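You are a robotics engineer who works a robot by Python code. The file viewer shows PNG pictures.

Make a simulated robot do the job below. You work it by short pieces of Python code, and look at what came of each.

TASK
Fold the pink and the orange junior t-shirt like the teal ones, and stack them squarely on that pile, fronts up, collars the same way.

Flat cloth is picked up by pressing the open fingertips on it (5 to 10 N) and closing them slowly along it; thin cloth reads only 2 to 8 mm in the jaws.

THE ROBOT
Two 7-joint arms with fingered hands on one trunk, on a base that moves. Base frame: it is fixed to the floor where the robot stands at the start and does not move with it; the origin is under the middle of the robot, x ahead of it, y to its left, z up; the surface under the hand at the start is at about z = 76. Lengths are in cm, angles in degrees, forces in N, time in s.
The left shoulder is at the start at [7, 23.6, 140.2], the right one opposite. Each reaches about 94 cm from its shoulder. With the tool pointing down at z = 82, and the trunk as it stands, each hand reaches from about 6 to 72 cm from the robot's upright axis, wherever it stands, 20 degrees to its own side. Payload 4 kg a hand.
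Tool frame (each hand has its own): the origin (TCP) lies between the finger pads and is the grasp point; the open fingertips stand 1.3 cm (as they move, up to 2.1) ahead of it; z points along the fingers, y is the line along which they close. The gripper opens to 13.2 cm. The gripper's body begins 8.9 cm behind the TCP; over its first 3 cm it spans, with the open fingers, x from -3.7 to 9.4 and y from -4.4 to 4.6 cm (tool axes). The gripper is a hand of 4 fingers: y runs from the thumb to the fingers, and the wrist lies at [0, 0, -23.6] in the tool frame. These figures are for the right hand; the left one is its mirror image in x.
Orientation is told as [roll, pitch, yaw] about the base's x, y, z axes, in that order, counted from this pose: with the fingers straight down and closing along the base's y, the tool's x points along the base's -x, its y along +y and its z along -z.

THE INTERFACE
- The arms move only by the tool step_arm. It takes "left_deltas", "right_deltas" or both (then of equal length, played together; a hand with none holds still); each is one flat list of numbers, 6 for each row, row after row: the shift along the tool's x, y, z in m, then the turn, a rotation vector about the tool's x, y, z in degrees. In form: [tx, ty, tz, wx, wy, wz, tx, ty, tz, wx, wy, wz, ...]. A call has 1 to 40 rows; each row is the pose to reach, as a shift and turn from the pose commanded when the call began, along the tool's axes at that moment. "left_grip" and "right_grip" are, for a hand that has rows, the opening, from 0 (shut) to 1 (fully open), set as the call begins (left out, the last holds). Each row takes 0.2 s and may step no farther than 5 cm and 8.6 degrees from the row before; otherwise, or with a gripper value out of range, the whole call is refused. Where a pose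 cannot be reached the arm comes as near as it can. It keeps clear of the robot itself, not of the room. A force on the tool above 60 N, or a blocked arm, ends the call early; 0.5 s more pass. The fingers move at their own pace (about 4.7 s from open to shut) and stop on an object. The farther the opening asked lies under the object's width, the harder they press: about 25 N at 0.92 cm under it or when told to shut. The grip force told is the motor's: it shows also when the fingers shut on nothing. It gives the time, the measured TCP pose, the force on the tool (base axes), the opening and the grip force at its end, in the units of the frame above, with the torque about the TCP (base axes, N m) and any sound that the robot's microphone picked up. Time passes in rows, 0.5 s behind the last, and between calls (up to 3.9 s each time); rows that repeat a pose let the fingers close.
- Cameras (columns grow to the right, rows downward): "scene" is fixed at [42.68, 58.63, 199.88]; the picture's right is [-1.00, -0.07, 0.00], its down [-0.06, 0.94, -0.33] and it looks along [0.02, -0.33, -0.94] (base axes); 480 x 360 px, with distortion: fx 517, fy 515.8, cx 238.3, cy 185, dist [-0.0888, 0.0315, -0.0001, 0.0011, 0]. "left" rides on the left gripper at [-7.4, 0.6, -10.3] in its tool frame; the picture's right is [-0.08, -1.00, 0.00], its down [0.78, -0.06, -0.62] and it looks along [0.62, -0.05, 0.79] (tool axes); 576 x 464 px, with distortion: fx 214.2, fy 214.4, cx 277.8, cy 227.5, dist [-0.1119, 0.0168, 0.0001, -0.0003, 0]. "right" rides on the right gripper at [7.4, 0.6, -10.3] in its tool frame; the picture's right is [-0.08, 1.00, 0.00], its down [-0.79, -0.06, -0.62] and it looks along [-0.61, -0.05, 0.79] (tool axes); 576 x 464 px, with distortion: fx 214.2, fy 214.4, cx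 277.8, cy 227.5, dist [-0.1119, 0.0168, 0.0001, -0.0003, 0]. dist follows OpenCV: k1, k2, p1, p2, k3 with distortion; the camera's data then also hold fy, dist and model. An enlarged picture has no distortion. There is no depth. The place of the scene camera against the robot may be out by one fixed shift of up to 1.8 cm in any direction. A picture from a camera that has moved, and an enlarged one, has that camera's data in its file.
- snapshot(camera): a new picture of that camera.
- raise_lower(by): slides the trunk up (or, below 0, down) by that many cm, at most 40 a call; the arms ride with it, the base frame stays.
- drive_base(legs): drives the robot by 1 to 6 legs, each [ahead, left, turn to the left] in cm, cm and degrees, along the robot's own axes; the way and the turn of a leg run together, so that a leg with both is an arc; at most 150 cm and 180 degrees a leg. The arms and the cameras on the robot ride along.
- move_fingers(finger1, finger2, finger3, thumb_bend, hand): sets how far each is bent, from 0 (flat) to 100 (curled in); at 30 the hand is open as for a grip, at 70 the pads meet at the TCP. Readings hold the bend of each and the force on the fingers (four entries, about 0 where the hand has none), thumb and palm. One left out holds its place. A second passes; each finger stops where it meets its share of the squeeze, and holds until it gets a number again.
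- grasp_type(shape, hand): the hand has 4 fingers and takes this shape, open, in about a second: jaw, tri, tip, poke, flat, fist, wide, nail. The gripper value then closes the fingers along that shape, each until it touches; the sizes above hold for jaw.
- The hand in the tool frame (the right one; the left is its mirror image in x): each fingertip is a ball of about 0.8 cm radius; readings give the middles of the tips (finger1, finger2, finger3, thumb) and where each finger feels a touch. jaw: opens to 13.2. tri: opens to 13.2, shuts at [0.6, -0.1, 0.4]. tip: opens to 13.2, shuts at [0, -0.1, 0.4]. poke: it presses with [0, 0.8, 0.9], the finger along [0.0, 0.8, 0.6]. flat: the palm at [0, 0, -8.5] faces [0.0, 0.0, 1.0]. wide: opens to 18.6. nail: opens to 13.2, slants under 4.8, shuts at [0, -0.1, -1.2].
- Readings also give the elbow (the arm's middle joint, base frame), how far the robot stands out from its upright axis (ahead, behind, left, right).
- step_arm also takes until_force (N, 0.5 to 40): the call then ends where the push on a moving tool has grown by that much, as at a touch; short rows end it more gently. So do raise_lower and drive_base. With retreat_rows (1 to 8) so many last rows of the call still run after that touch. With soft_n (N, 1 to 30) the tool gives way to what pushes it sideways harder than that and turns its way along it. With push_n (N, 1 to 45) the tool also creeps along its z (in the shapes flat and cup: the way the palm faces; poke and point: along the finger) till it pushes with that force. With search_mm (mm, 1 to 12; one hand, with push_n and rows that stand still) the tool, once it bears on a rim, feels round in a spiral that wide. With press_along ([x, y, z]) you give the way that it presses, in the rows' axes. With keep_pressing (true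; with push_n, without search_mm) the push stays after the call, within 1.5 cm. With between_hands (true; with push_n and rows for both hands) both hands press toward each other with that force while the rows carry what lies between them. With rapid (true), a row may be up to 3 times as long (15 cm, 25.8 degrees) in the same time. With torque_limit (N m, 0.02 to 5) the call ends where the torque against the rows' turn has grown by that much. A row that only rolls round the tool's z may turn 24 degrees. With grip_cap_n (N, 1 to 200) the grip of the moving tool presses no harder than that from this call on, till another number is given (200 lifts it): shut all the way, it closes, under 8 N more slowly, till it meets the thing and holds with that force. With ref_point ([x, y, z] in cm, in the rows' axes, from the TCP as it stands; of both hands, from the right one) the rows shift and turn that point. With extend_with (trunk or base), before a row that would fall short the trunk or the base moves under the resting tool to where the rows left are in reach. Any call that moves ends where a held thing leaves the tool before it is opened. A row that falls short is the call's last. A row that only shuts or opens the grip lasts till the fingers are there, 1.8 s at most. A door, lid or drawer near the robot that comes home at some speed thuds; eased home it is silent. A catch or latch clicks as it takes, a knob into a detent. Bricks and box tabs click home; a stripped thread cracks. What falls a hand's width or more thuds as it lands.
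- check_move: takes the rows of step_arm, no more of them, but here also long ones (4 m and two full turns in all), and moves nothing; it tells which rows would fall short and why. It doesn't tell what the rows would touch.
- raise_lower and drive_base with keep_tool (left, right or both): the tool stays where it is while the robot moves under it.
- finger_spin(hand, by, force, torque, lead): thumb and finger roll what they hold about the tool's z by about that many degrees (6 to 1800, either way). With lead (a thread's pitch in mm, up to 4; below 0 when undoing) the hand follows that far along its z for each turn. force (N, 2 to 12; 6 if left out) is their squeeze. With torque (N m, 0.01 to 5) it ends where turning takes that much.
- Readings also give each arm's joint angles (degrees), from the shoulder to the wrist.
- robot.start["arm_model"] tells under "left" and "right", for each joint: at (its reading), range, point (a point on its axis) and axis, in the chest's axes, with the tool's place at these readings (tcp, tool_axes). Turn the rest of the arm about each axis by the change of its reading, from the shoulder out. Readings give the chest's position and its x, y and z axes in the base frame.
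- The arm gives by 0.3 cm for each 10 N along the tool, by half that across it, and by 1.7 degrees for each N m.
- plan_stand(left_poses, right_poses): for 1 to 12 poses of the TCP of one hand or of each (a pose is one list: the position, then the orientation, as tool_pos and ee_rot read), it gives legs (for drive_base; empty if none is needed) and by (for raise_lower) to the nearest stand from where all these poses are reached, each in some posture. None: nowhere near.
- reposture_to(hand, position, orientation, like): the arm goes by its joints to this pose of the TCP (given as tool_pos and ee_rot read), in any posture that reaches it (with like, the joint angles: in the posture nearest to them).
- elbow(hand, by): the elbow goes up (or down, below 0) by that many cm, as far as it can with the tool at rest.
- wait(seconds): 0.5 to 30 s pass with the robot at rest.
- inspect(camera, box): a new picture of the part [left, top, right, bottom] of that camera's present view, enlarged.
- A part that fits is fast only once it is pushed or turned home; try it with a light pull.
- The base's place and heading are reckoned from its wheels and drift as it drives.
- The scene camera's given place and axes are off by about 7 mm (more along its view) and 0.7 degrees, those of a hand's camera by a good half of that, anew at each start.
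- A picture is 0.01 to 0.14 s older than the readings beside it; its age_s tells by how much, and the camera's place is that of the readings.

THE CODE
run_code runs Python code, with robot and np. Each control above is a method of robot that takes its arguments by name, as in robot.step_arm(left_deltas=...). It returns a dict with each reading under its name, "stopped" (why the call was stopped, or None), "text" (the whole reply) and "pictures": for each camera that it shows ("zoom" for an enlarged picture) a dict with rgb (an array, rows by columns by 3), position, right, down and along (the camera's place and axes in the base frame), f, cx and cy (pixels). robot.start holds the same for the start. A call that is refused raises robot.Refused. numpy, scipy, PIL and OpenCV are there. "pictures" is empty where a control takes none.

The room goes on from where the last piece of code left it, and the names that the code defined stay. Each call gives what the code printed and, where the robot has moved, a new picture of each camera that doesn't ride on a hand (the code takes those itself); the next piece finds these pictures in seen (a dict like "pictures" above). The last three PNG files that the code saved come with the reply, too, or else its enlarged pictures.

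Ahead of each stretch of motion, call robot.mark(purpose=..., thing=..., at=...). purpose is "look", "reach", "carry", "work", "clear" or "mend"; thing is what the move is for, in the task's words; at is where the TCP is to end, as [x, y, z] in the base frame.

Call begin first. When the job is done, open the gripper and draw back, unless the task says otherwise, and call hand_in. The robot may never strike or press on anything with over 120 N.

Request:
begin()

```text
The code runs in /workdir/runs/start0.
time_s: 0.0
left_tool_pos: [38.47, 29.48, 103.92]
left_ee_rot: [0.0, 0.3, -0.1]
left_contact_force: [0.0, 0.0, 0.0]
left_moment: [0.0, 0.0, 0.0]
left_grip_width: 13.18
left_finger_force: 0.1
left_shape: jaw
left_bend: [30.0, 30.0, 30.0, 30.0]
left_finger forces: [0.0, 0.1, 0.0, 0.0, 0.0, 0.0]
left_fingertips: [[-2.27, 7.4, 0.5], [0.04, 7.42, 0.47], [2.31, 7.47, 0.47], [0.08, -7.57, 0.47]]
left_joint angles: [108.6, 61.3, -123.1, 130.4, -71.7, -3.8, -114.1]
left_elbow: [25.5, 52.77, 144.62]
right_tool_pos: [55.73, -6.74, 98.2]
right_ee_rot: [-0.2, 0.4, -0.1]
right_contact_force: [0.0, 0.0, 0.0]
right_moment: [0.0, 0.0, 0.0]
right_grip_width: 13.18
right_finger_force: 0.0
right_shape: jaw
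right_bend: [30.0, 30.0, 30.0, 30.0]
right_finger forces: [0.0, 0.0, 0.0, 0.1, 0.0, 0.0]
right_fingertips: [[2.27, 7.48, 0.54], [-0.03, 7.37, 0.56], [-2.3, 7.45, 0.5], [0.01, -7.49, 0.39]]
right_joint angles: [23.5, -8.1, -16.8, 89.8, -1.3, -114.8, -70.1]
right_elbow: [23.38, -17.71, 109.98]
trunk travel left (down, up): [-88.1, 5.9]
robot x, y, heading: [0.14, 0.09, 0.2]
stands out: [61.0, 29.0, 61.0, 30.0]
chest position: [0.44, 0.23, 140.18]
chest axes: [[1.0, 0.0, -0.0031], [0.0, 1.0, -0.0014], [0.0031, 0.0014, 1.0]]
at 0 s; pictures: scene
```

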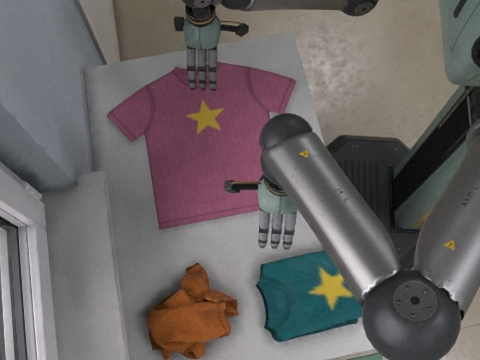

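```python
import numpy as np, cv2, json
from PIL import Image
print(robot.start.keys())
print(robot.start['text'])
print(json.dumps(robot.start['arm_model']))
p=robot.start['pictures']['scene']
print({k:v for k,v in p.items() if k!='rgb'})
def save(name,rgb,scale=1):
    im=Image.fromarray(rgb)
    if scale!=1: im=im.resize((int(im.width*scale),int(im.height*scale)),Image.LANCZOS)
    im.save(name)
r=robot.snapshot(camera='left'); L0=r['pictures']['left']; save('l0.png',L0['rgb'],2)
r=robot.snapshot(camera='right'); R0=r['pictures']['right']; save('r0.png',R0['rgb'],2)
S0=p
save('s0.png',p['rgb'],3)
print({k:v for k,v in L0.items() if k!='rgb'})
```

```text
dict_keys(['stopped', 'text', 'time_s', 'left_tool_pos', 'left_ee_rot', 'left_contact_force', 'left_moment', 'left_grip_width', 'left_finger_force', 'left_shape', 'left_bend', 'left_finger forces', 'left_fingertips', 'left_joint angles', 'left_elbow', 'right_tool_pos', 'right_ee_rot', 'right_contact_force', 'right_moment', 'right_grip_width', 'right_finger_force', 'right_shape', 'right_bend', 'right_finger forces', 'right_fingertips', 'right_joint angles', 'right_elbow', 'trunk travel left (down, up)', 'robot x, y, heading', 'stands out', 'chest position', 'chest axes', 'pictures', 'arm_model'])
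time_s: 0.0
left_tool_pos: [38.47, 29.48, 103.92]
left_ee_rot: [0.0, 0.3, -0.1]
left_contact_force: [0.0, 0.0, 0.0]
left_moment: [0.0, 0.0, 0.0]
left_grip_width: 13.18
left_finger_force: 0.1
left_shape: jaw
left_bend: [30.0, 30.0, 30.0, 30.0]
left_finger forces: [0.0, 0.1, 0.0, 0.0, 0.0, 0.0]
left_fingertips: [[-2.27, 7.4, 0.5], [0.04, 7.42, 0.47], [2.31, 7.47, 0.47], [0.08, -7.57, 0.47]]
left_joint angles: [108.6, 61.3, -123.1, 130.4, -71.7, -3.8, -114.1]
left_elbow: [25.5, 52.77, 144.62]
right_tool_pos: [55.73, -6.74, 98.2]
right_ee_rot: [-0.2, 0.4, -0.1]
right_contact_force: [0.0, 0.0, 0.0]
right_moment: [0.0, 0.0, 0.0]
right_grip_width: 13.18
right_finger_force: 0.0
right_shape: jaw
right_bend: [30.0, 30.0, 30.0, 30.0]
right_finger forces: [0.0, 0.0, 0.0, 0.1, 0.0, 0.0]
right_fingertips: [[2.27, 7.48, 0.54], [-0.03, 7.37, 0.56], [-2.3, 7.45, 0.5], [0.01, -7.49, 0.39]]
right_joint angles: [23.5, -8.1, -16.8, 89.8, -1.3, -114.8, -70.1]
right_elbow: [23.38, -17.71, 109.98]
trunk travel left (down, up): [-88.1, 5.9]
robot x, y, heading: [0.14, 0.09, 0.2]
stands out: [61.0, 29.0, 61.0, 30.0]
chest position: [0.44, 0.23, 140.18]
chest axes: [[1.0, 0.0, -0.0031], [0.0, 1.0, -0.0014], [0.0031, 0.0014, 1.0]]
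{"left": {"at": [108.61, 61.28, -123.14, 130.44, -71.67, -3.76, -114.1], "range": [[-66.0, 170.0], [-23.0, 147.0], [-147.0, 147.0], [2.0, 144.0], [-84.0, 84.0], [-115.0, 115.0], [-172.0, 172.0]], "point": [[6.56, 16.03, 0.07], [6.56, 23.35, 0.08], [11.3, 32.49, 1.71], [25.1, 52.55, 4.61], [38.27, 29.32, -4.43], [37.8, 29.13, -12.26], [37.81, 29.14, -17.76]], "axis": [[0.0, -1.0, -0.0014], [-0.322, -0.0013, 0.9467], [-0.4549, -0.8768, -0.156], [-0.1843, 0.264, -0.9467], [-0.9114, -0.4066, 0.064], [-0.4073, 0.9133, 0.0018], [-0.0007, -0.0023, 1.0]], "slides": [false, false, false, false, false, false, false], "tcp": [37.82, 29.18, -35.89], "tool_axes": [[-1.0, 0.0012, -0.0007], [0.0012, 1.0, 0.0023], [0.0007, 0.0023, -1.0]]}, "right": {"at": [23.47, -8.12, -16.84, 89.81, -1.27, -114.84, -70.14], "range": [[-66.0, 170.0], [-23.0, 147.0], [-147.0, 147.0], [2.0, 144.0], [-84.0, 84.0], [-115.0, 115.0], [-172.0, 172.0]], "point": [[6.56, -16.42, 0.03], [6.56, -23.75, 0.02], [10.7, -22.26, -9.43], [23.06, -17.9, -30.15], [48.43, -9.42, -21.27], [55.14, -7.01, -17.98], [55.13, -7.01, -23.48]], "axis": [[0.0, -1.0, -0.0014], [-0.916, 0.0006, -0.4012], [0.3972, 0.1426, -0.9066], [0.3196, -0.9475, -0.0089], [0.3944, 0.1416, -0.908], [0.3386, -0.9409, 0.0003], [-0.001, -0.0007, -1.0]], "slides": [false, false, false, false, false, false, false], "tcp": [55.12, -7.02, -41.61], "tool_axes": [[-1.0, 0.0012, 0.001], [0.0012, 1.0, -0.0007], [-0.001, -0.0007, -1.0]]}}
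{'position': array([ 42.68,  58.63, 199.88]), 'right': array([-0.9977, -0.0681,  0.    ]), 'down': array([-0.0643,  0.9419, -0.3296]), 'along': array([ 0.0224, -0.3288, -0.9441]), 'f': 517.0, 'cx': 238.3, 'cy': 185.0, 'fy': 515.8, 'dist': array([-0.0888,  0.0315, -0.0001,  0.0011,  0.    ]), 'model': 'radial', 'age_s': 0.034}
{'position': array([ 46.01,  30.04, 114.14]), 'right': array([ 7.71e-02, -9.97e-01, -4.00e-04]), 'down': array([-0.7811, -0.0606,  0.6215]), 'along': array([-0.6196, -0.0476, -0.7834]), 'f': 214.2, 'cx': 277.8, 'cy': 227.5, 'fy': 214.4, 'dist': array([-1.119e-01,  1.680e-02,  1.000e-04, -3.000e-04,  0.000e+00]), 'model': 'radial', 'age_s': 0.036}
at 0 s; pictures: l0.png, r0.png, s0.png
```

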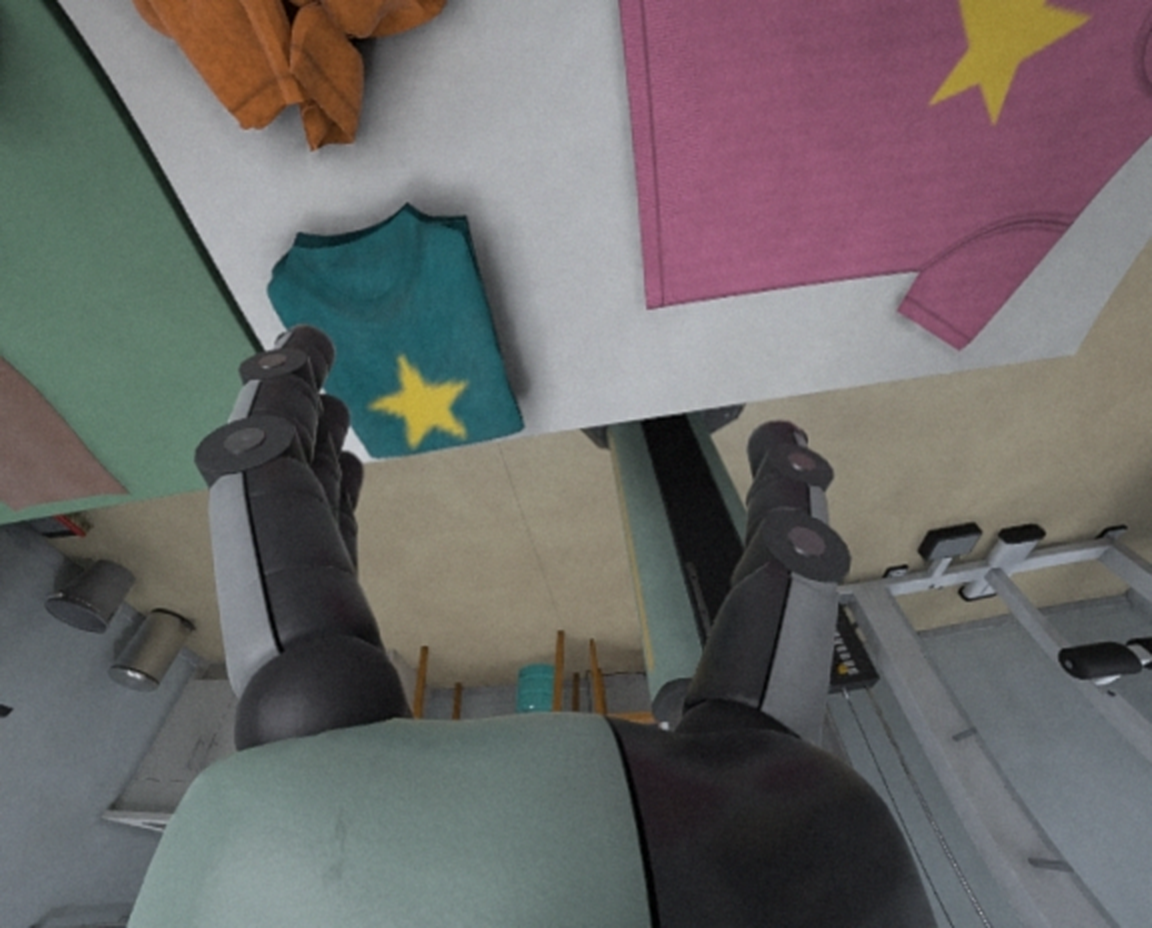

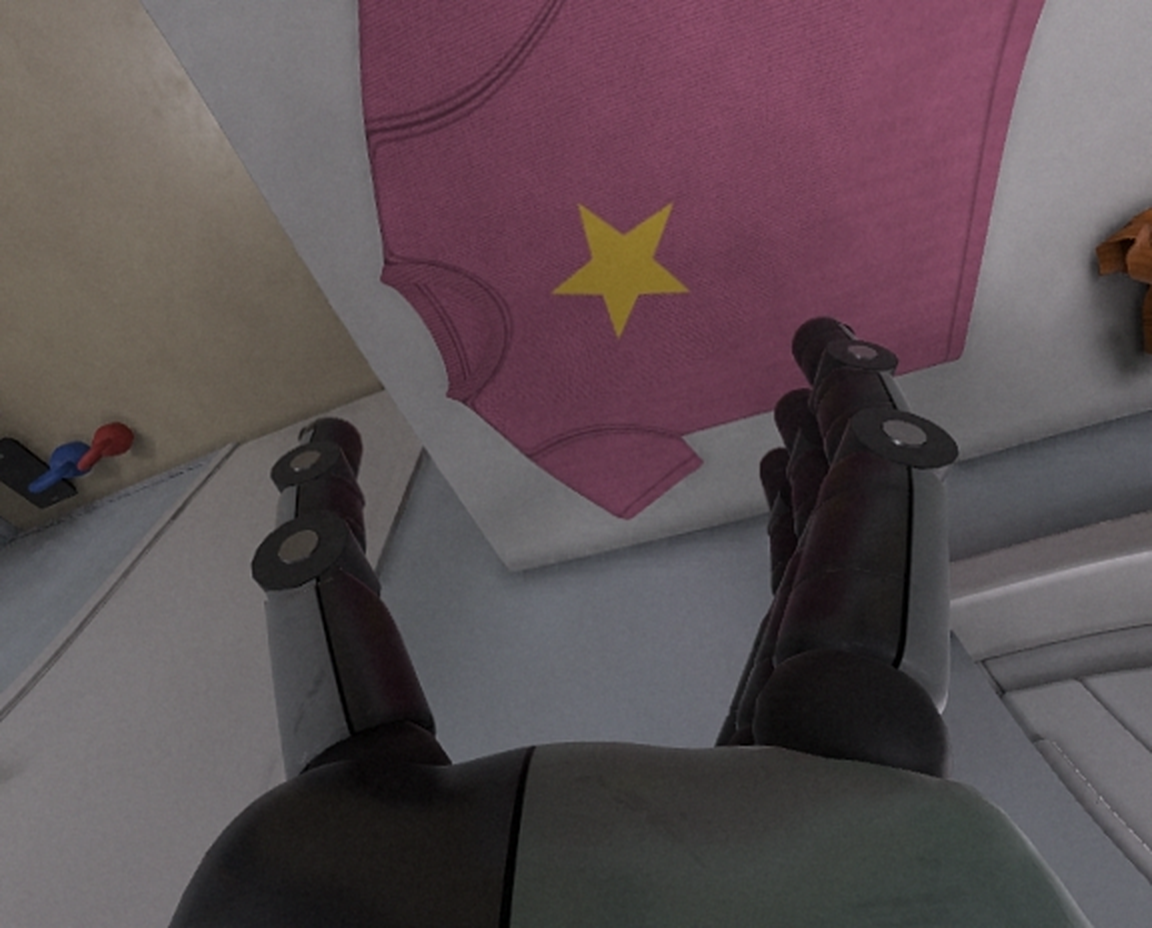

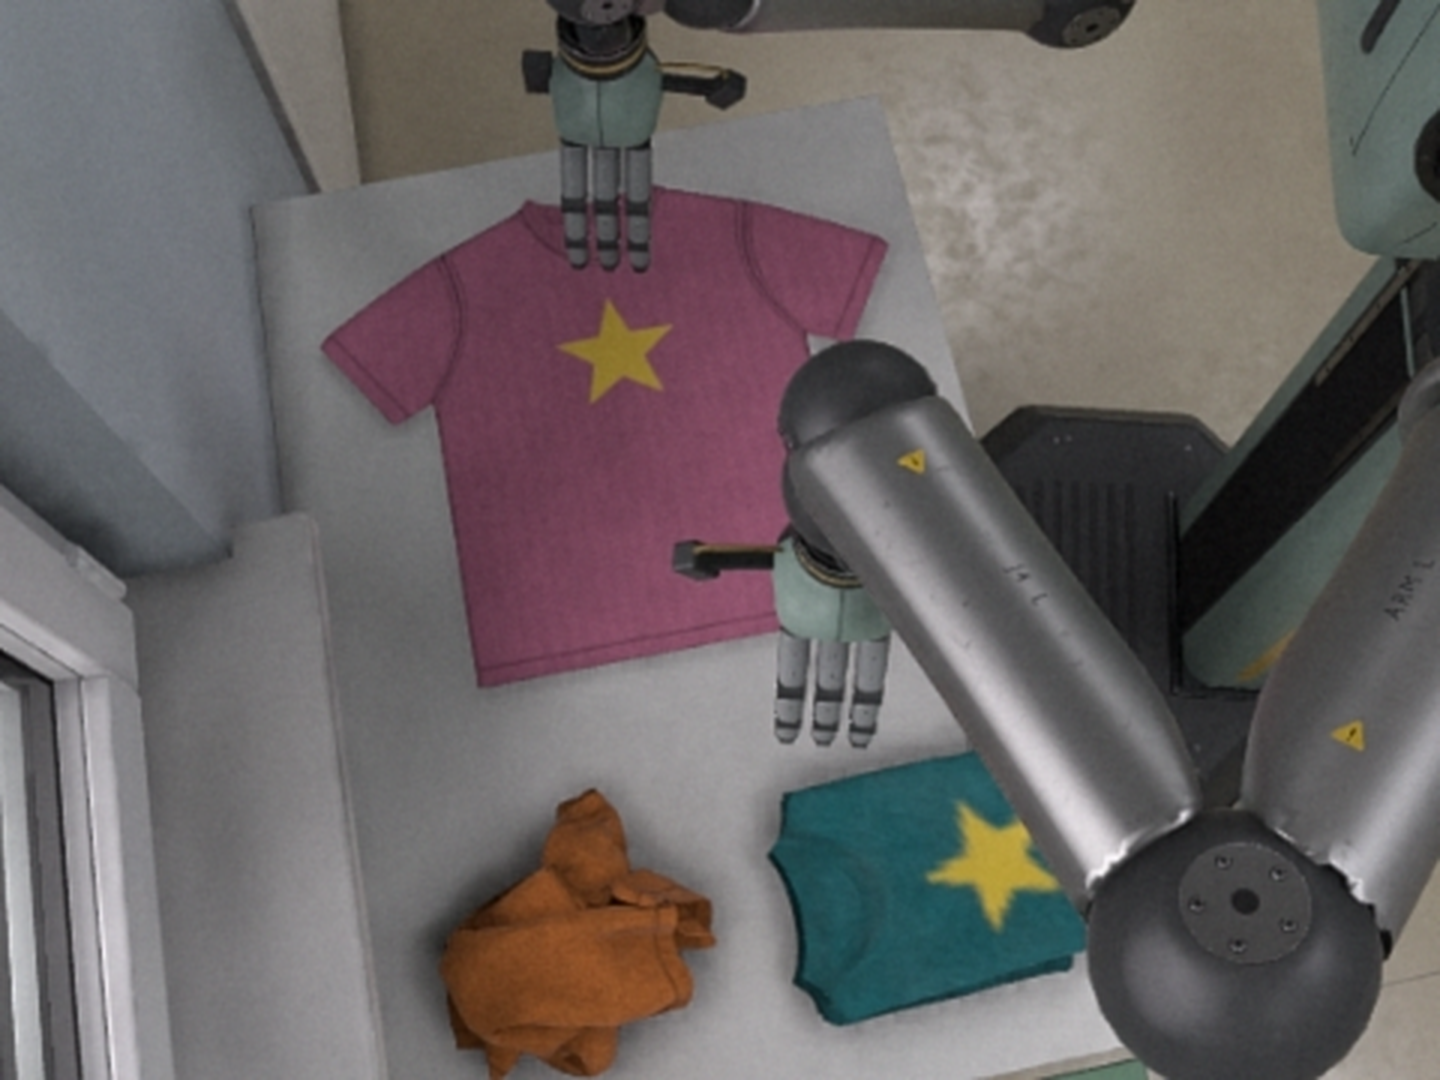

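```python
from scipy.spatial.transform import Rotation as Rot
from PIL import ImageDraw
def proj(pic,P):
    P=np.asarray(P,float); d=P-np.asarray(pic['position'])
    x=d@np.asarray(pic['right']); y=d@np.asarray(pic['down']); z=d@np.asarray(pic['along'])
    z=np.where(z>1e-3,z,np.nan)
    x=x/z;y=y/z
    if 'dist' in pic and pic['dist'] is not None:
        k1,k2,p1,p2,k3=pic['dist']; r2=x*x+y*y
        s=1+k1*r2+k2*r2*r2+k3*r2**3
        bad=r2>4.5
        xd=x*s+2*p1*x*y+p2*(r2+2*x*x); yd=y*s+p1*(r2+2*y*y)+2*p2*x*y
        x=np.where(bad,np.nan,xd);y=np.where(bad,np.nan,yd)
    return np.stack([pic['f']*x+pic['cx'],pic.get('fy',pic['f'])*y+pic['cy']],-1)
def ray(pic,u,v):
    x=(u-pic['cx'])/pic['f'];y=(v-pic['cy'])/pic.get('fy',pic['f'])
    if 'dist' in pic and pic['dist'] is not None:
        k1,k2,p1,p2,k3=pic['dist']; x0,y0=x,y
        for i in range(60):
            r2=x*x+y*y; s=1+k1*r2+k2*r2*r2+k3*r2**3
            x=(x0-(2*p1*x*y+p2*(r2+2*x*x)))/s; y=(y0-(p1*(r2+2*y*y)+2*p2*x*y))/s
    d=x*np.asarray(pic['right'])+y*np.asarray(pic['down'])+np.asarray(pic['along'])
    return d/np.linalg.norm(d)
def unproj(pic,u,v,z=76.):
    d=ray(pic,u,v); o=np.asarray(pic['position'])
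    return o+d*(z-o[2])/d[2]
def tri(obs):
    A=np.zeros((3,3));b=np.zeros(3)
    for pic,u,v in obs:
        d=ray(pic,u,v);o=np.asarray(pic['position']);M=np.eye(3)-np.outer(d,d);A+=M;b+=M@o
    P=np.linalg.solve(A,b)
    return P,[float(np.linalg.norm(np.cross(P-pic['position'],ray(pic,u,v)))) for pic,u,v in obs]
# top view: up = +x, left = +y
def ortho(pic,name=None,z=76.,xr=(10,95),yr=(-35,80),s=11,grid=True,marks=[]):
    xs=xr[1]-np.arange(int((xr[1]-xr[0])*s))/s; ys=yr[1]-np.arange(int((yr[1]-yr[0])*s))/s
    X,Y=np.meshgrid(xs,ys,indexing='ij')
    uv=np.nan_to_num(proj(pic,np.stack([X,Y,np.full_like(X,z)],-1)),nan=-10).astype(np.float32)
    im=cv2.remap(np.ascontiguousarray(pic['rgb']),uv[...,0],uv[...,1],cv2.INTER_CUBIC)
    if name is None: return im
    I=Image.fromarray(im);D=ImageDraw.Draw(I,'RGBA')
    if grid:
        for x in range(int(np.ceil(xr[0]/5))*5,int(xr[1])+1,5):
            D.line([(0,(xr[1]-x)*s),(I.width,(xr[1]-x)*s)],fill=(255,255,255,90 if x%10==0 else 35));D.text((2,(xr[1]-x)*s),str(x),fill=(255,255,0))
        for y in range(int(np.ceil(yr[0]/5))*5,int(yr[1])+1,5):
            D.line([((yr[1]-y)*s,0),((yr[1]-y)*s,I.height)],fill=(255,255,255,90 if y%10==0 else 35));D.text(((yr[1]-y)*s+2,2),str(y),fill=(255,255,0))
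    for m in marks:
        u,v=(yr[1]-m[1])*s,(xr[1]-m[0])*s; D.ellipse([u-3,v-3,u+3,v+3],outline=(0,255,0,255),width=2)
    I.save(name); return im
ortho(S0,'os.png');ortho(L0,'ol.png');ortho(R0,'or.png');
```

```text
at 0 s; pictures: os.png, ol.png, or.png
```

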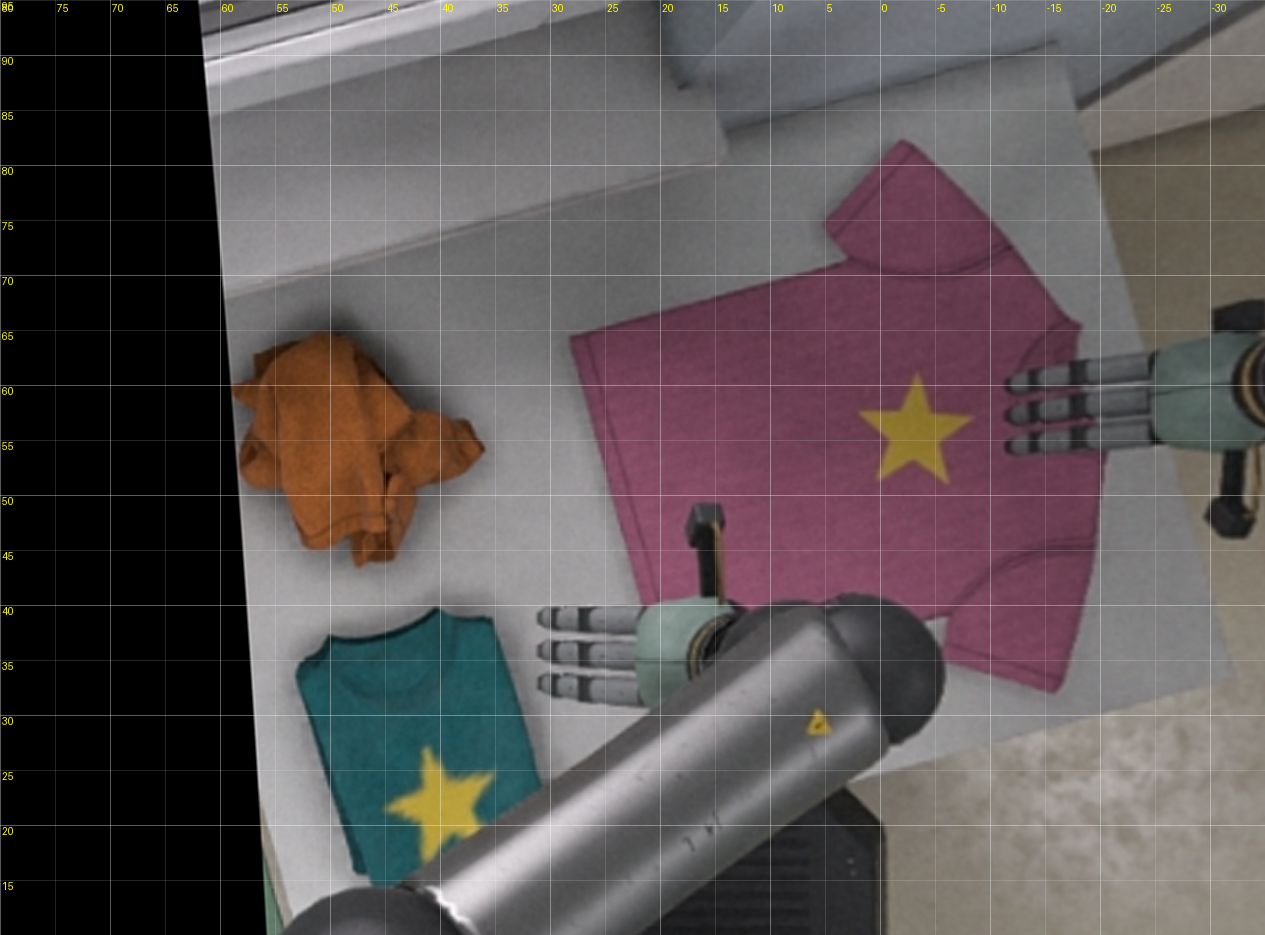

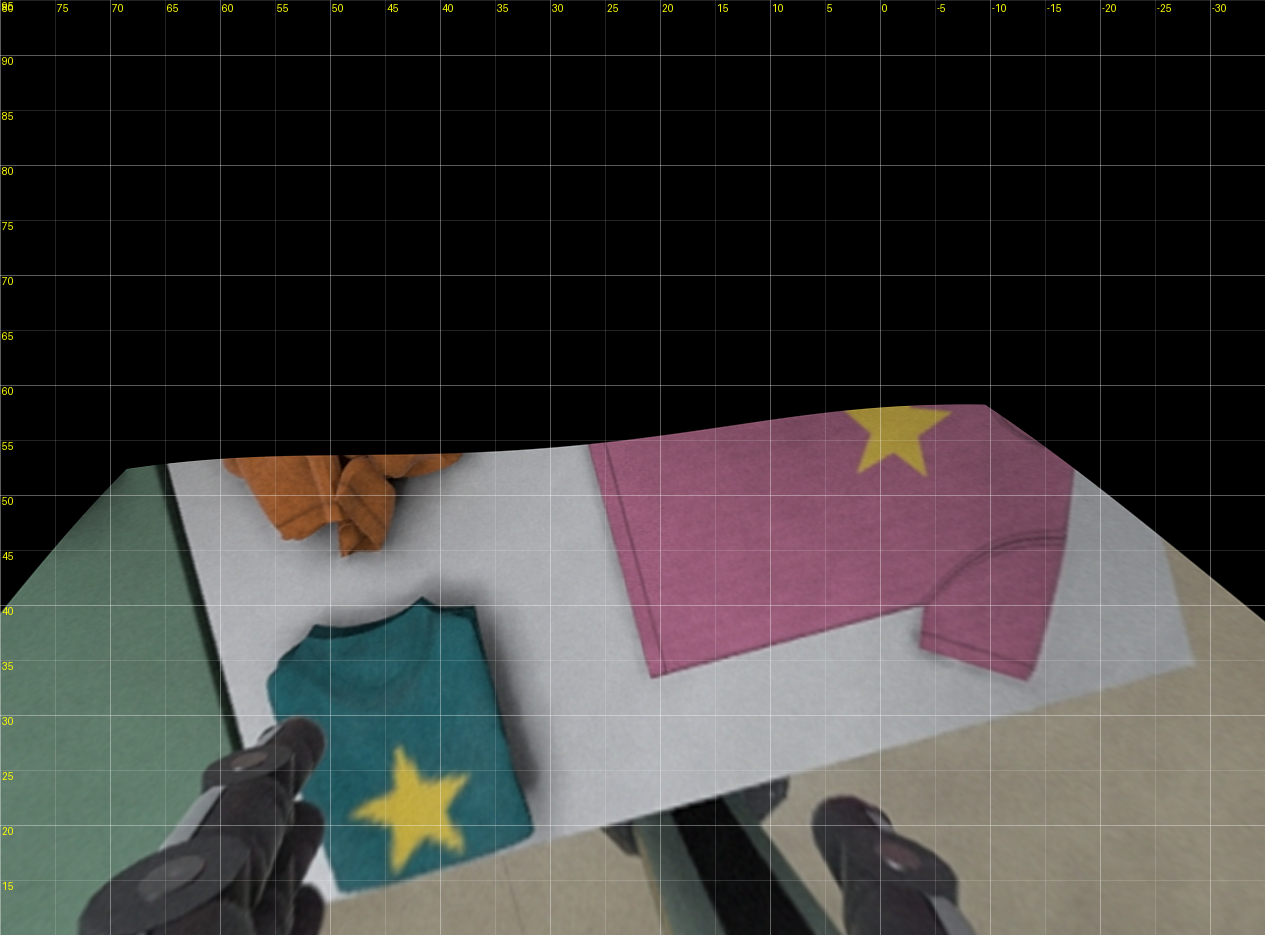

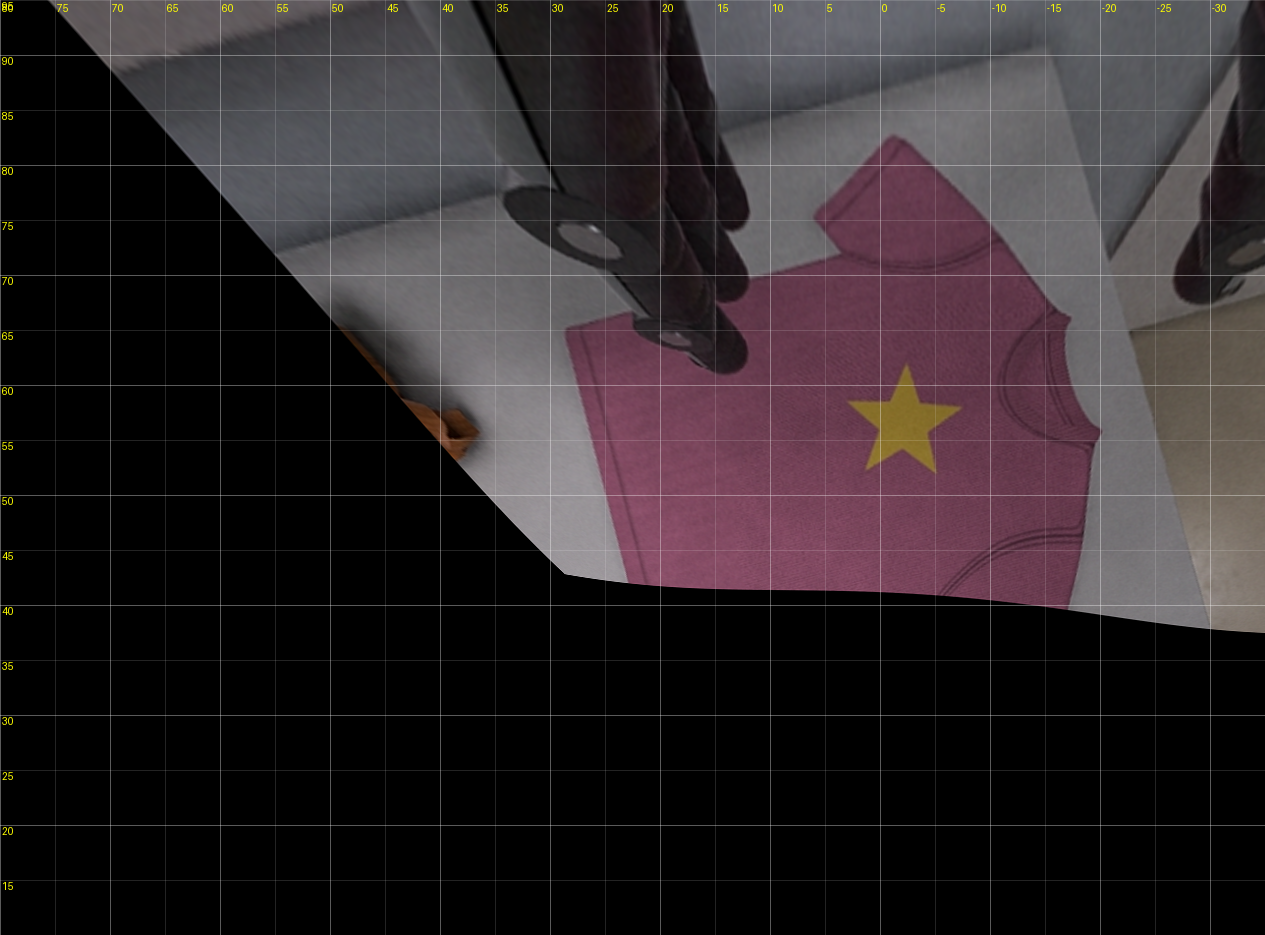

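```python
r=robot.inspect(camera='left',box=[120,90,280,240]); ZL=r['pictures']['zoom']; print(ZL['rgb'].shape,{k:v for k,v in ZL.items() if k!='rgb'}); save('z1.png',ZL['rgb'],1.5)
r=robot.inspect(camera='scene',box=[245,235,385,355]); ZS=r['pictures']['zoom']; save('z2.png',ZS['rgb'],1.5)
r=robot.inspect(camera='scene',box=[130,250,260,360]); ZO=r['pictures']['zoom']; save('z3.png',ZO['rgb'],1.5)
```

```text
(461, 576, 3) {'position': array([ 46.01,  30.04, 114.14]), 'right': array([ 7.71e-02, -9.97e-01, -4.00e-04]), 'down': array([-0.7811, -0.0606,  0.6215]), 'along': array([-0.6196, -0.0476, -0.7834]), 'f': 588.3, 'cx': 528.1, 'cy': 424.0, 'age_s': 0.036}
at 0 s; pictures: z1.png, z2.png, z3.png
```

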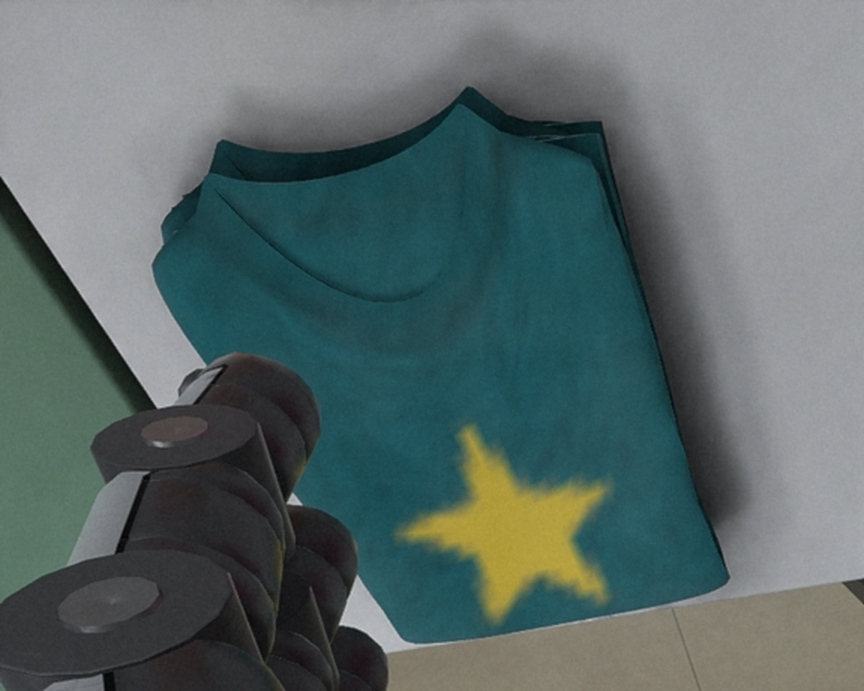

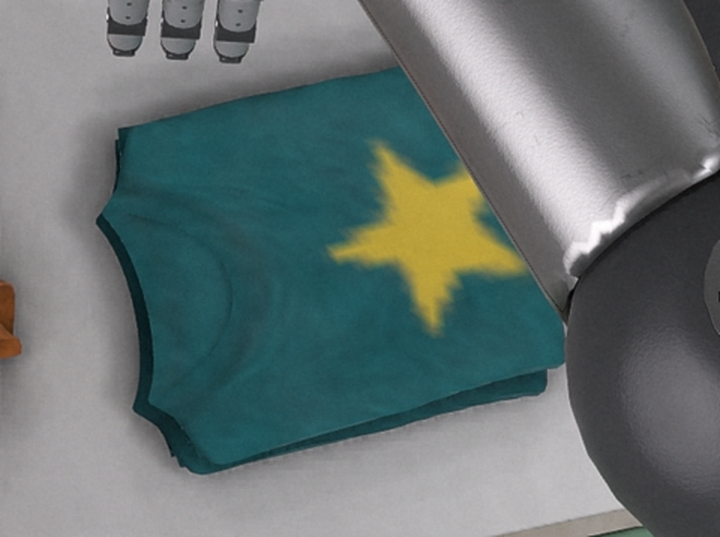

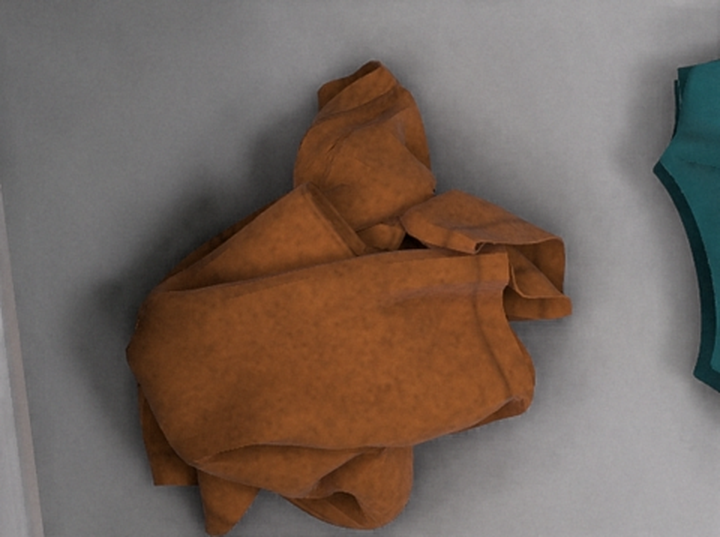

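```python
r=robot.inspect(camera='scene',box=[95,45,215,165]); ZA=r['pictures']['zoom']; save('z1.png',ZA['rgb'],2); print(ZA['rgb'].shape)
r=robot.inspect(camera='scene',box=[190,20,310,140]); ZB=r['pictures']['zoom']; save('z2.png',ZB['rgb'],2)
r=robot.inspect(camera='right',box=[170,90,370,270]); ZR=r['pictures']['zoom']; save('z3.png',ZR['rgb'],2); print(ZR['rgb'].shape)
```

```text
(358, 480, 3)
(461, 576, 3)
at 0 s; pictures: z1.png, z2.png, z3.png
```

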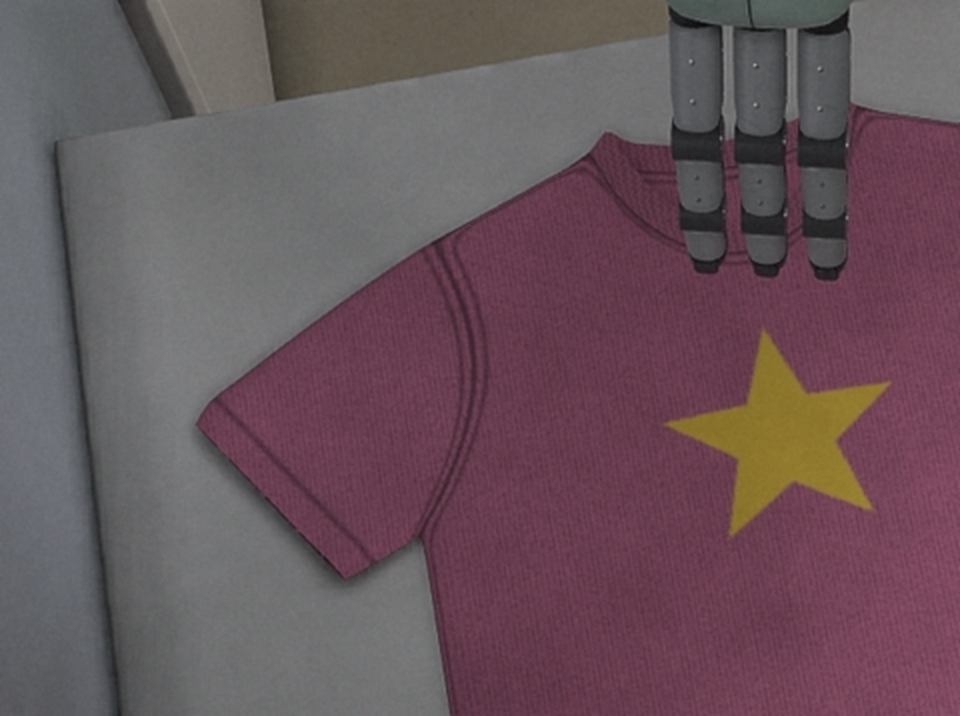

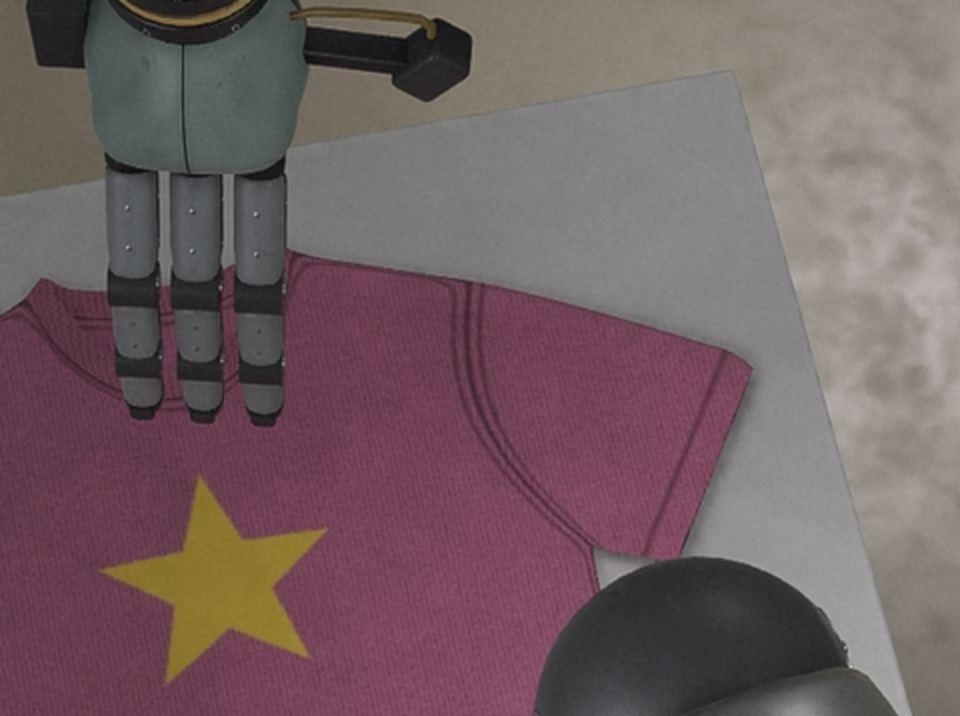

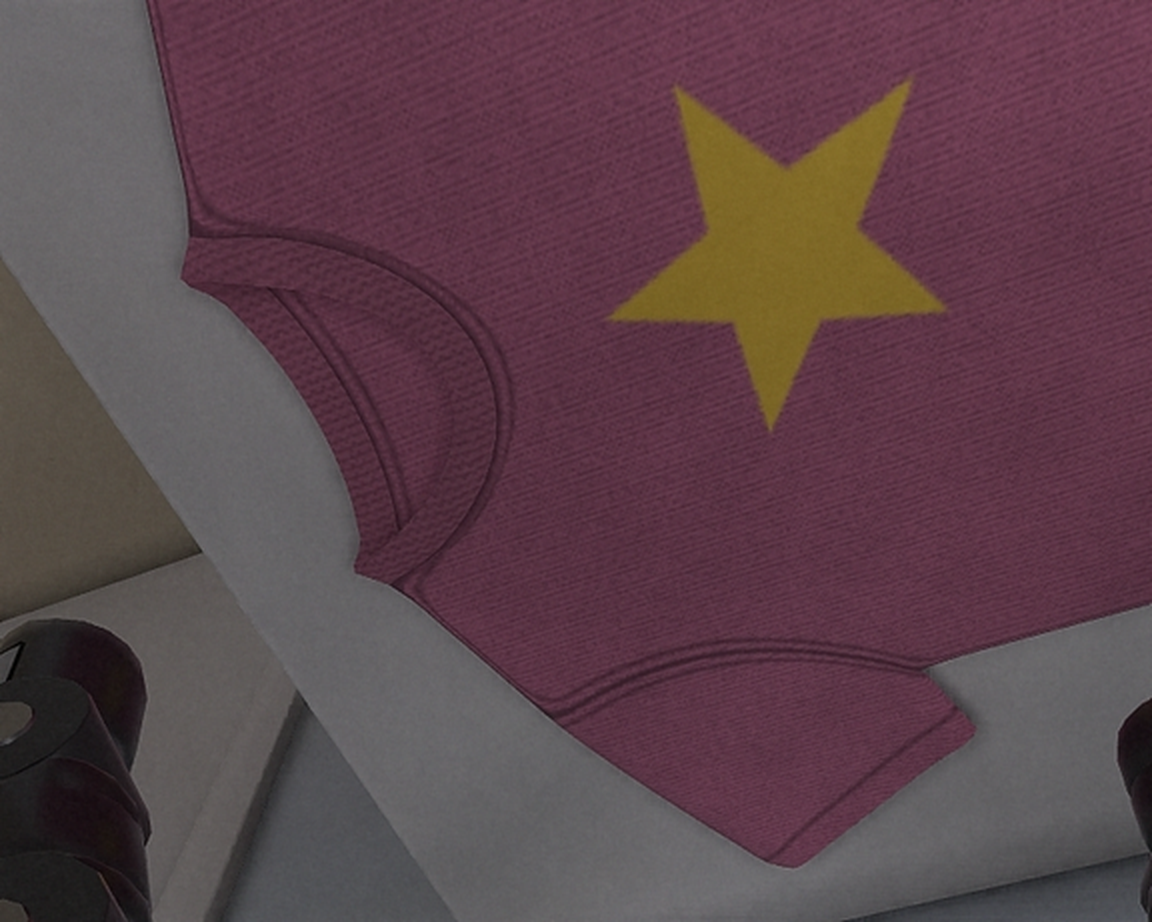

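```python
from scipy.optimize import least_squares
s3=lambda u,v:((u+.5)/3-.5,(v+.5)/3-.5); s2=lambda u,v:((u+.5)/2-.5,(v+.5)/2-.5)
obs={
'st':dict(S=s3(609,298),R=s2(552,293),L=s2(1091,17)),
'sf':dict(S=s3(557,348),R=s2(619,339)),
'sn':dict(S=s3(674,323),R=s2(578,203),L=s2(995,125)),
'slf':dict(S=s3(591,404),R=s2(690,292)),
'sln':dict(S=s3(664,391),R=s2(674,203),L=s2(929,105)),
'Tfar':dict(S=s3(251,205),R=s2(511,571)),
'Tnear':dict(S=s3(877,94),L=s2(1075,354)),
'hemf':dict(S=s3(478,688),R=s2(961,358)),
'pitf':dict(S=s3(433,404),R=s2(684,435)),
'pitn':dict(S=s3(809,332),L=s2(918,271)),
'slvlf':dict(S=s3(394,424),R=s2(703,463)),
'slvf':dict(S=s3(320,348),R=s2(628,519)),
'slvn':dict(S=s3(888,245),L=s2(961,350)),
'colf':dict(S=s3(528,200),R=s2(447,396)),
't_top':dict(S=s3(926,878),L=s2(402,353)),
't_r':dict(S=s3(958,800),L=s2(469,381)),
't_l':dict(S=s3(997,932),L=s2(370,406)),
't_ll':dict(S=s3(1062,886),L=s2(413,449)),
}
def RT(rpy): return Rot.from_euler('xyz',rpy,degrees=True).as_matrix()@np.diag([-1,1,-1.])
st=robot.start
known=[]
for h,px in (('right',[(639,263),(608,262),(577,260)]),('left',[(786,733),(824,736),(861,737)])):
    for i in range(3):
        known.append((np.array(st[h+'_tool_pos'])+RT(st[h+'_ee_rot'])@np.array(st[h+'_fingertips'][i]),s3(*px[i])))
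def adj(pic,d):
    q=dict(pic);R=Rot.from_rotvec(np.radians(d[3:6])).as_matrix()
    q['position']=np.asarray(pic['position'])+d[:3]
    for k in('right','down','along'): q[k]=R@np.asarray(pic[k])
    return q
names=list(obs)
def res(x):
    c=dict(S=adj(S0,x[:6]),L=adj(L0,x[6:12]),R=adj(R0,x[12:18]));zt=x[18];P=x[19:].reshape(-1,3);r=[]
    r+=list(x[:3]/1.2)+list(x[3:6]/.5)+list(x[6:9]/.35)+list(x[9:12]/.4)+list(x[12:15]/.35)+list(x[15:18]/.4)+[(zt-76)/.5]
    for n,p in zip(names,P):
        for k,uv in obs[n].items(): r+=list((proj(c[k],p)-uv)/.6)
        if n[0]=='T': r.append((p[2]-zt)/.05)
        elif n[:2]!='t_': r.append((p[2]-zt-.4)/.25)
    for p,uv in known: r+=list((proj(c['S'],p)-uv)/2.5)
    return np.array(r)
x0=np.r_[np.zeros(18),76,np.concatenate([unproj(S0,*obs[n]['S']) for n in names])]
sol=least_squares(res,x0);x=sol.x;np.set_printoptions(precision=2,suppress=True,linewidth=160)
print(sol.cost,x[:6],x[6:12],x[12:18],x[18])
dS=x[:6].copy();dL=x[6:12].copy();dR=x[12:18].copy()
TH=15.
def uv_(p): c,s=np.cos(np.radians(TH)),np.sin(np.radians(TH)); p=np.asarray(p,float); return np.array([p[0]*c+p[1]*s,-p[0]*s+p[1]*c]+list(p[2:]))
def xy_(q): c,s=np.cos(np.radians(TH)),np.sin(np.radians(TH)); q=np.asarray(q,float); return np.array([q[0]*c-q[1]*s,q[0]*s+q[1]*c]+list(q[2:]))
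for n,p in zip(names,x[19:].reshape(-1,3)): print(n,p,uv_(p))
for p,uv in known: print(proj(adj(S0,dS),p)-uv)
```

```text
11.19105374561375 [ 0.59 -0.37 -0.92  0.29 -0.27  0.02] [ 0.17 -0.17  0.28 -0.55 -0.05  0.11] [-0.18 -0.14  0.14 -0.07 -0.36  0.02] 75.6220483112824
st [58.05 -7.53 76.1 ] [ 54.13 -22.3   76.1 ]
sf [62.17 -2.43 75.98] [ 59.42 -18.44  75.98]
sn [52.03 -5.27 76.14] [ 48.89 -18.56  76.14]
slf [58.64  2.92 76.09] [ 57.4  -12.35  76.09]
sln [52.35  1.26 76.21] [ 50.89 -12.33  76.21]
Tfar [ 92.05 -15.53  75.61] [ 84.9  -38.82  75.61]
Tnear [ 34.65 -31.14  75.62] [ 25.41 -39.05  75.62]
hemf [65.29 28.87 76.02] [70.54 10.98 76.02]
pitf [72.25  3.78 75.94] [ 70.76 -15.05  75.94]
pitn [40.06 -5.21 75.81] [ 37.35 -15.4   75.81]
slvlf [75.52  5.96 76.15] [ 74.48 -13.79  76.15]
slvf [83.2  -1.17 75.91] [ 80.06 -22.66  75.91]
slvn [ 33.3  -14.67  76.11] [ 28.37 -22.79  76.11]
colf [ 66.36 -17.46  75.93] [ 59.58 -34.04  75.93]
t_top [28.82 42.15 78.79] [38.75 33.26 78.79]
t_r [26.58 36.06 79.29] [35.01 27.95 79.29]
t_l [23.33 45.92 79.34] [34.42 38.32 79.34]
t_ll [18.5  42.2  79.62] [28.79 35.98 79.62]
[-0.12 -0.79]
[-0.   -1.39]
[ 0.16 -1.08]
[ 0.28 -0.45]
[-0.12 -0.57]
[-0.4   0.14]
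at 0 s; pictures: none, as the robot has not moved
```

```python
def cal(pic,cam):
    if cam=='scene': return adj(pic,dS)
    d,p0=(dL,L0) if cam=='left' else (dR,R0)
    A0=np.array([p0['right'],p0['down'],p0['along']]).T; A=np.array([pic['right'],pic['down'],pic['along']]).T
    M=A@A0.T
    return adj(pic,np.r_[M@d[:3],M@d[3:]])
def snap(cam): return cal(robot.snapshot(camera=cam)['pictures'][cam],cam)
def zoom(cam,box): return cal(robot.inspect(camera=cam,box=[int(b) for b in box])['pictures']['zoom'],cam)
def top(pic,name=None,z=76.1,ur=(20,90),vr=(-45,52),s=13,grid=True,marks=[],lines=[],gain=1.25):
    us=ur[1]-np.arange(int((ur[1]-ur[0])*s))/s; vs=vr[1]-np.arange(int((vr[1]-vr[0])*s))/s
    U,V=np.meshgrid(us,vs,indexing='ij'); c,sn=np.cos(np.radians(TH)),np.sin(np.radians(TH))
    P=np.stack([U*c-V*sn,U*sn+V*c,np.full_like(U,z)],-1)
    im=None
    for pc in (pic if isinstance(pic,list) else [pic]):
        uv=np.nan_to_num(proj(pc,P),nan=-10).astype(np.float32)
        i2=cv2.remap(np.ascontiguousarray(pc['rgb']),uv[...,0],uv[...,1],cv2.INTER_CUBIC)
        ok=(uv[...,0]>2)&(uv[...,1]>2)&(uv[...,0]<pc['rgb'].shape[1]-3)&(uv[...,1]<pc['rgb'].shape[0]-3)
        im=i2 if im is None else np.where(ok[...,None],i2,im)
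    if name is None: return im
    I=Image.fromarray(np.clip(im*gain,0,255).astype(np.uint8));D=ImageDraw.Draw(I,'RGBA')
    if grid:
        for x in range(int(np.ceil(ur[0]/5))*5,int(ur[1])+1,5):
            D.line([(0,(ur[1]-x)*s),(I.width,(ur[1]-x)*s)],fill=(255,255,255,80 if x%10==0 else 35));D.text((2,(ur[1]-x)*s),str(x),fill=(255,255,0))
        for y in range(int(np.ceil(vr[0]/5))*5,int(vr[1])+1,5):
            D.line([((vr[1]-y)*s,0),((vr[1]-y)*s,I.height)],fill=(255,255,255,80 if y%10==0 else 35));D.text(((vr[1]-y)*s+2,2),str(y),fill=(255,255,0))
    f=lambda m:((vr[1]-m[1])*s,(ur[1]-m[0])*s)
    for m in marks:
        u,v=f(m); D.ellipse([u-3,v-3,u+3,v+3],outline=(0,255,0,255),width=2)
    for l in lines: D.line([f(m) for m in l],fill=(0,255,255,200),width=1)
    I.save(name); return im
top([cal(S0,'scene'),cal(ZA,'scene'),cal(ZB,'scene')],'a.png')
top([cal(L0,'left'),cal(ZL,'left')],'b.png',z=79.2,ur=(20,55),vr=(15,52),s=25)
top([cal(S0,'scene'),cal(ZS,'scene')],'c.png',z=79.2,ur=(20,55),vr=(15,52),s=25);
```

```text
at 0 s; pictures: a.png, b.png, c.png
```

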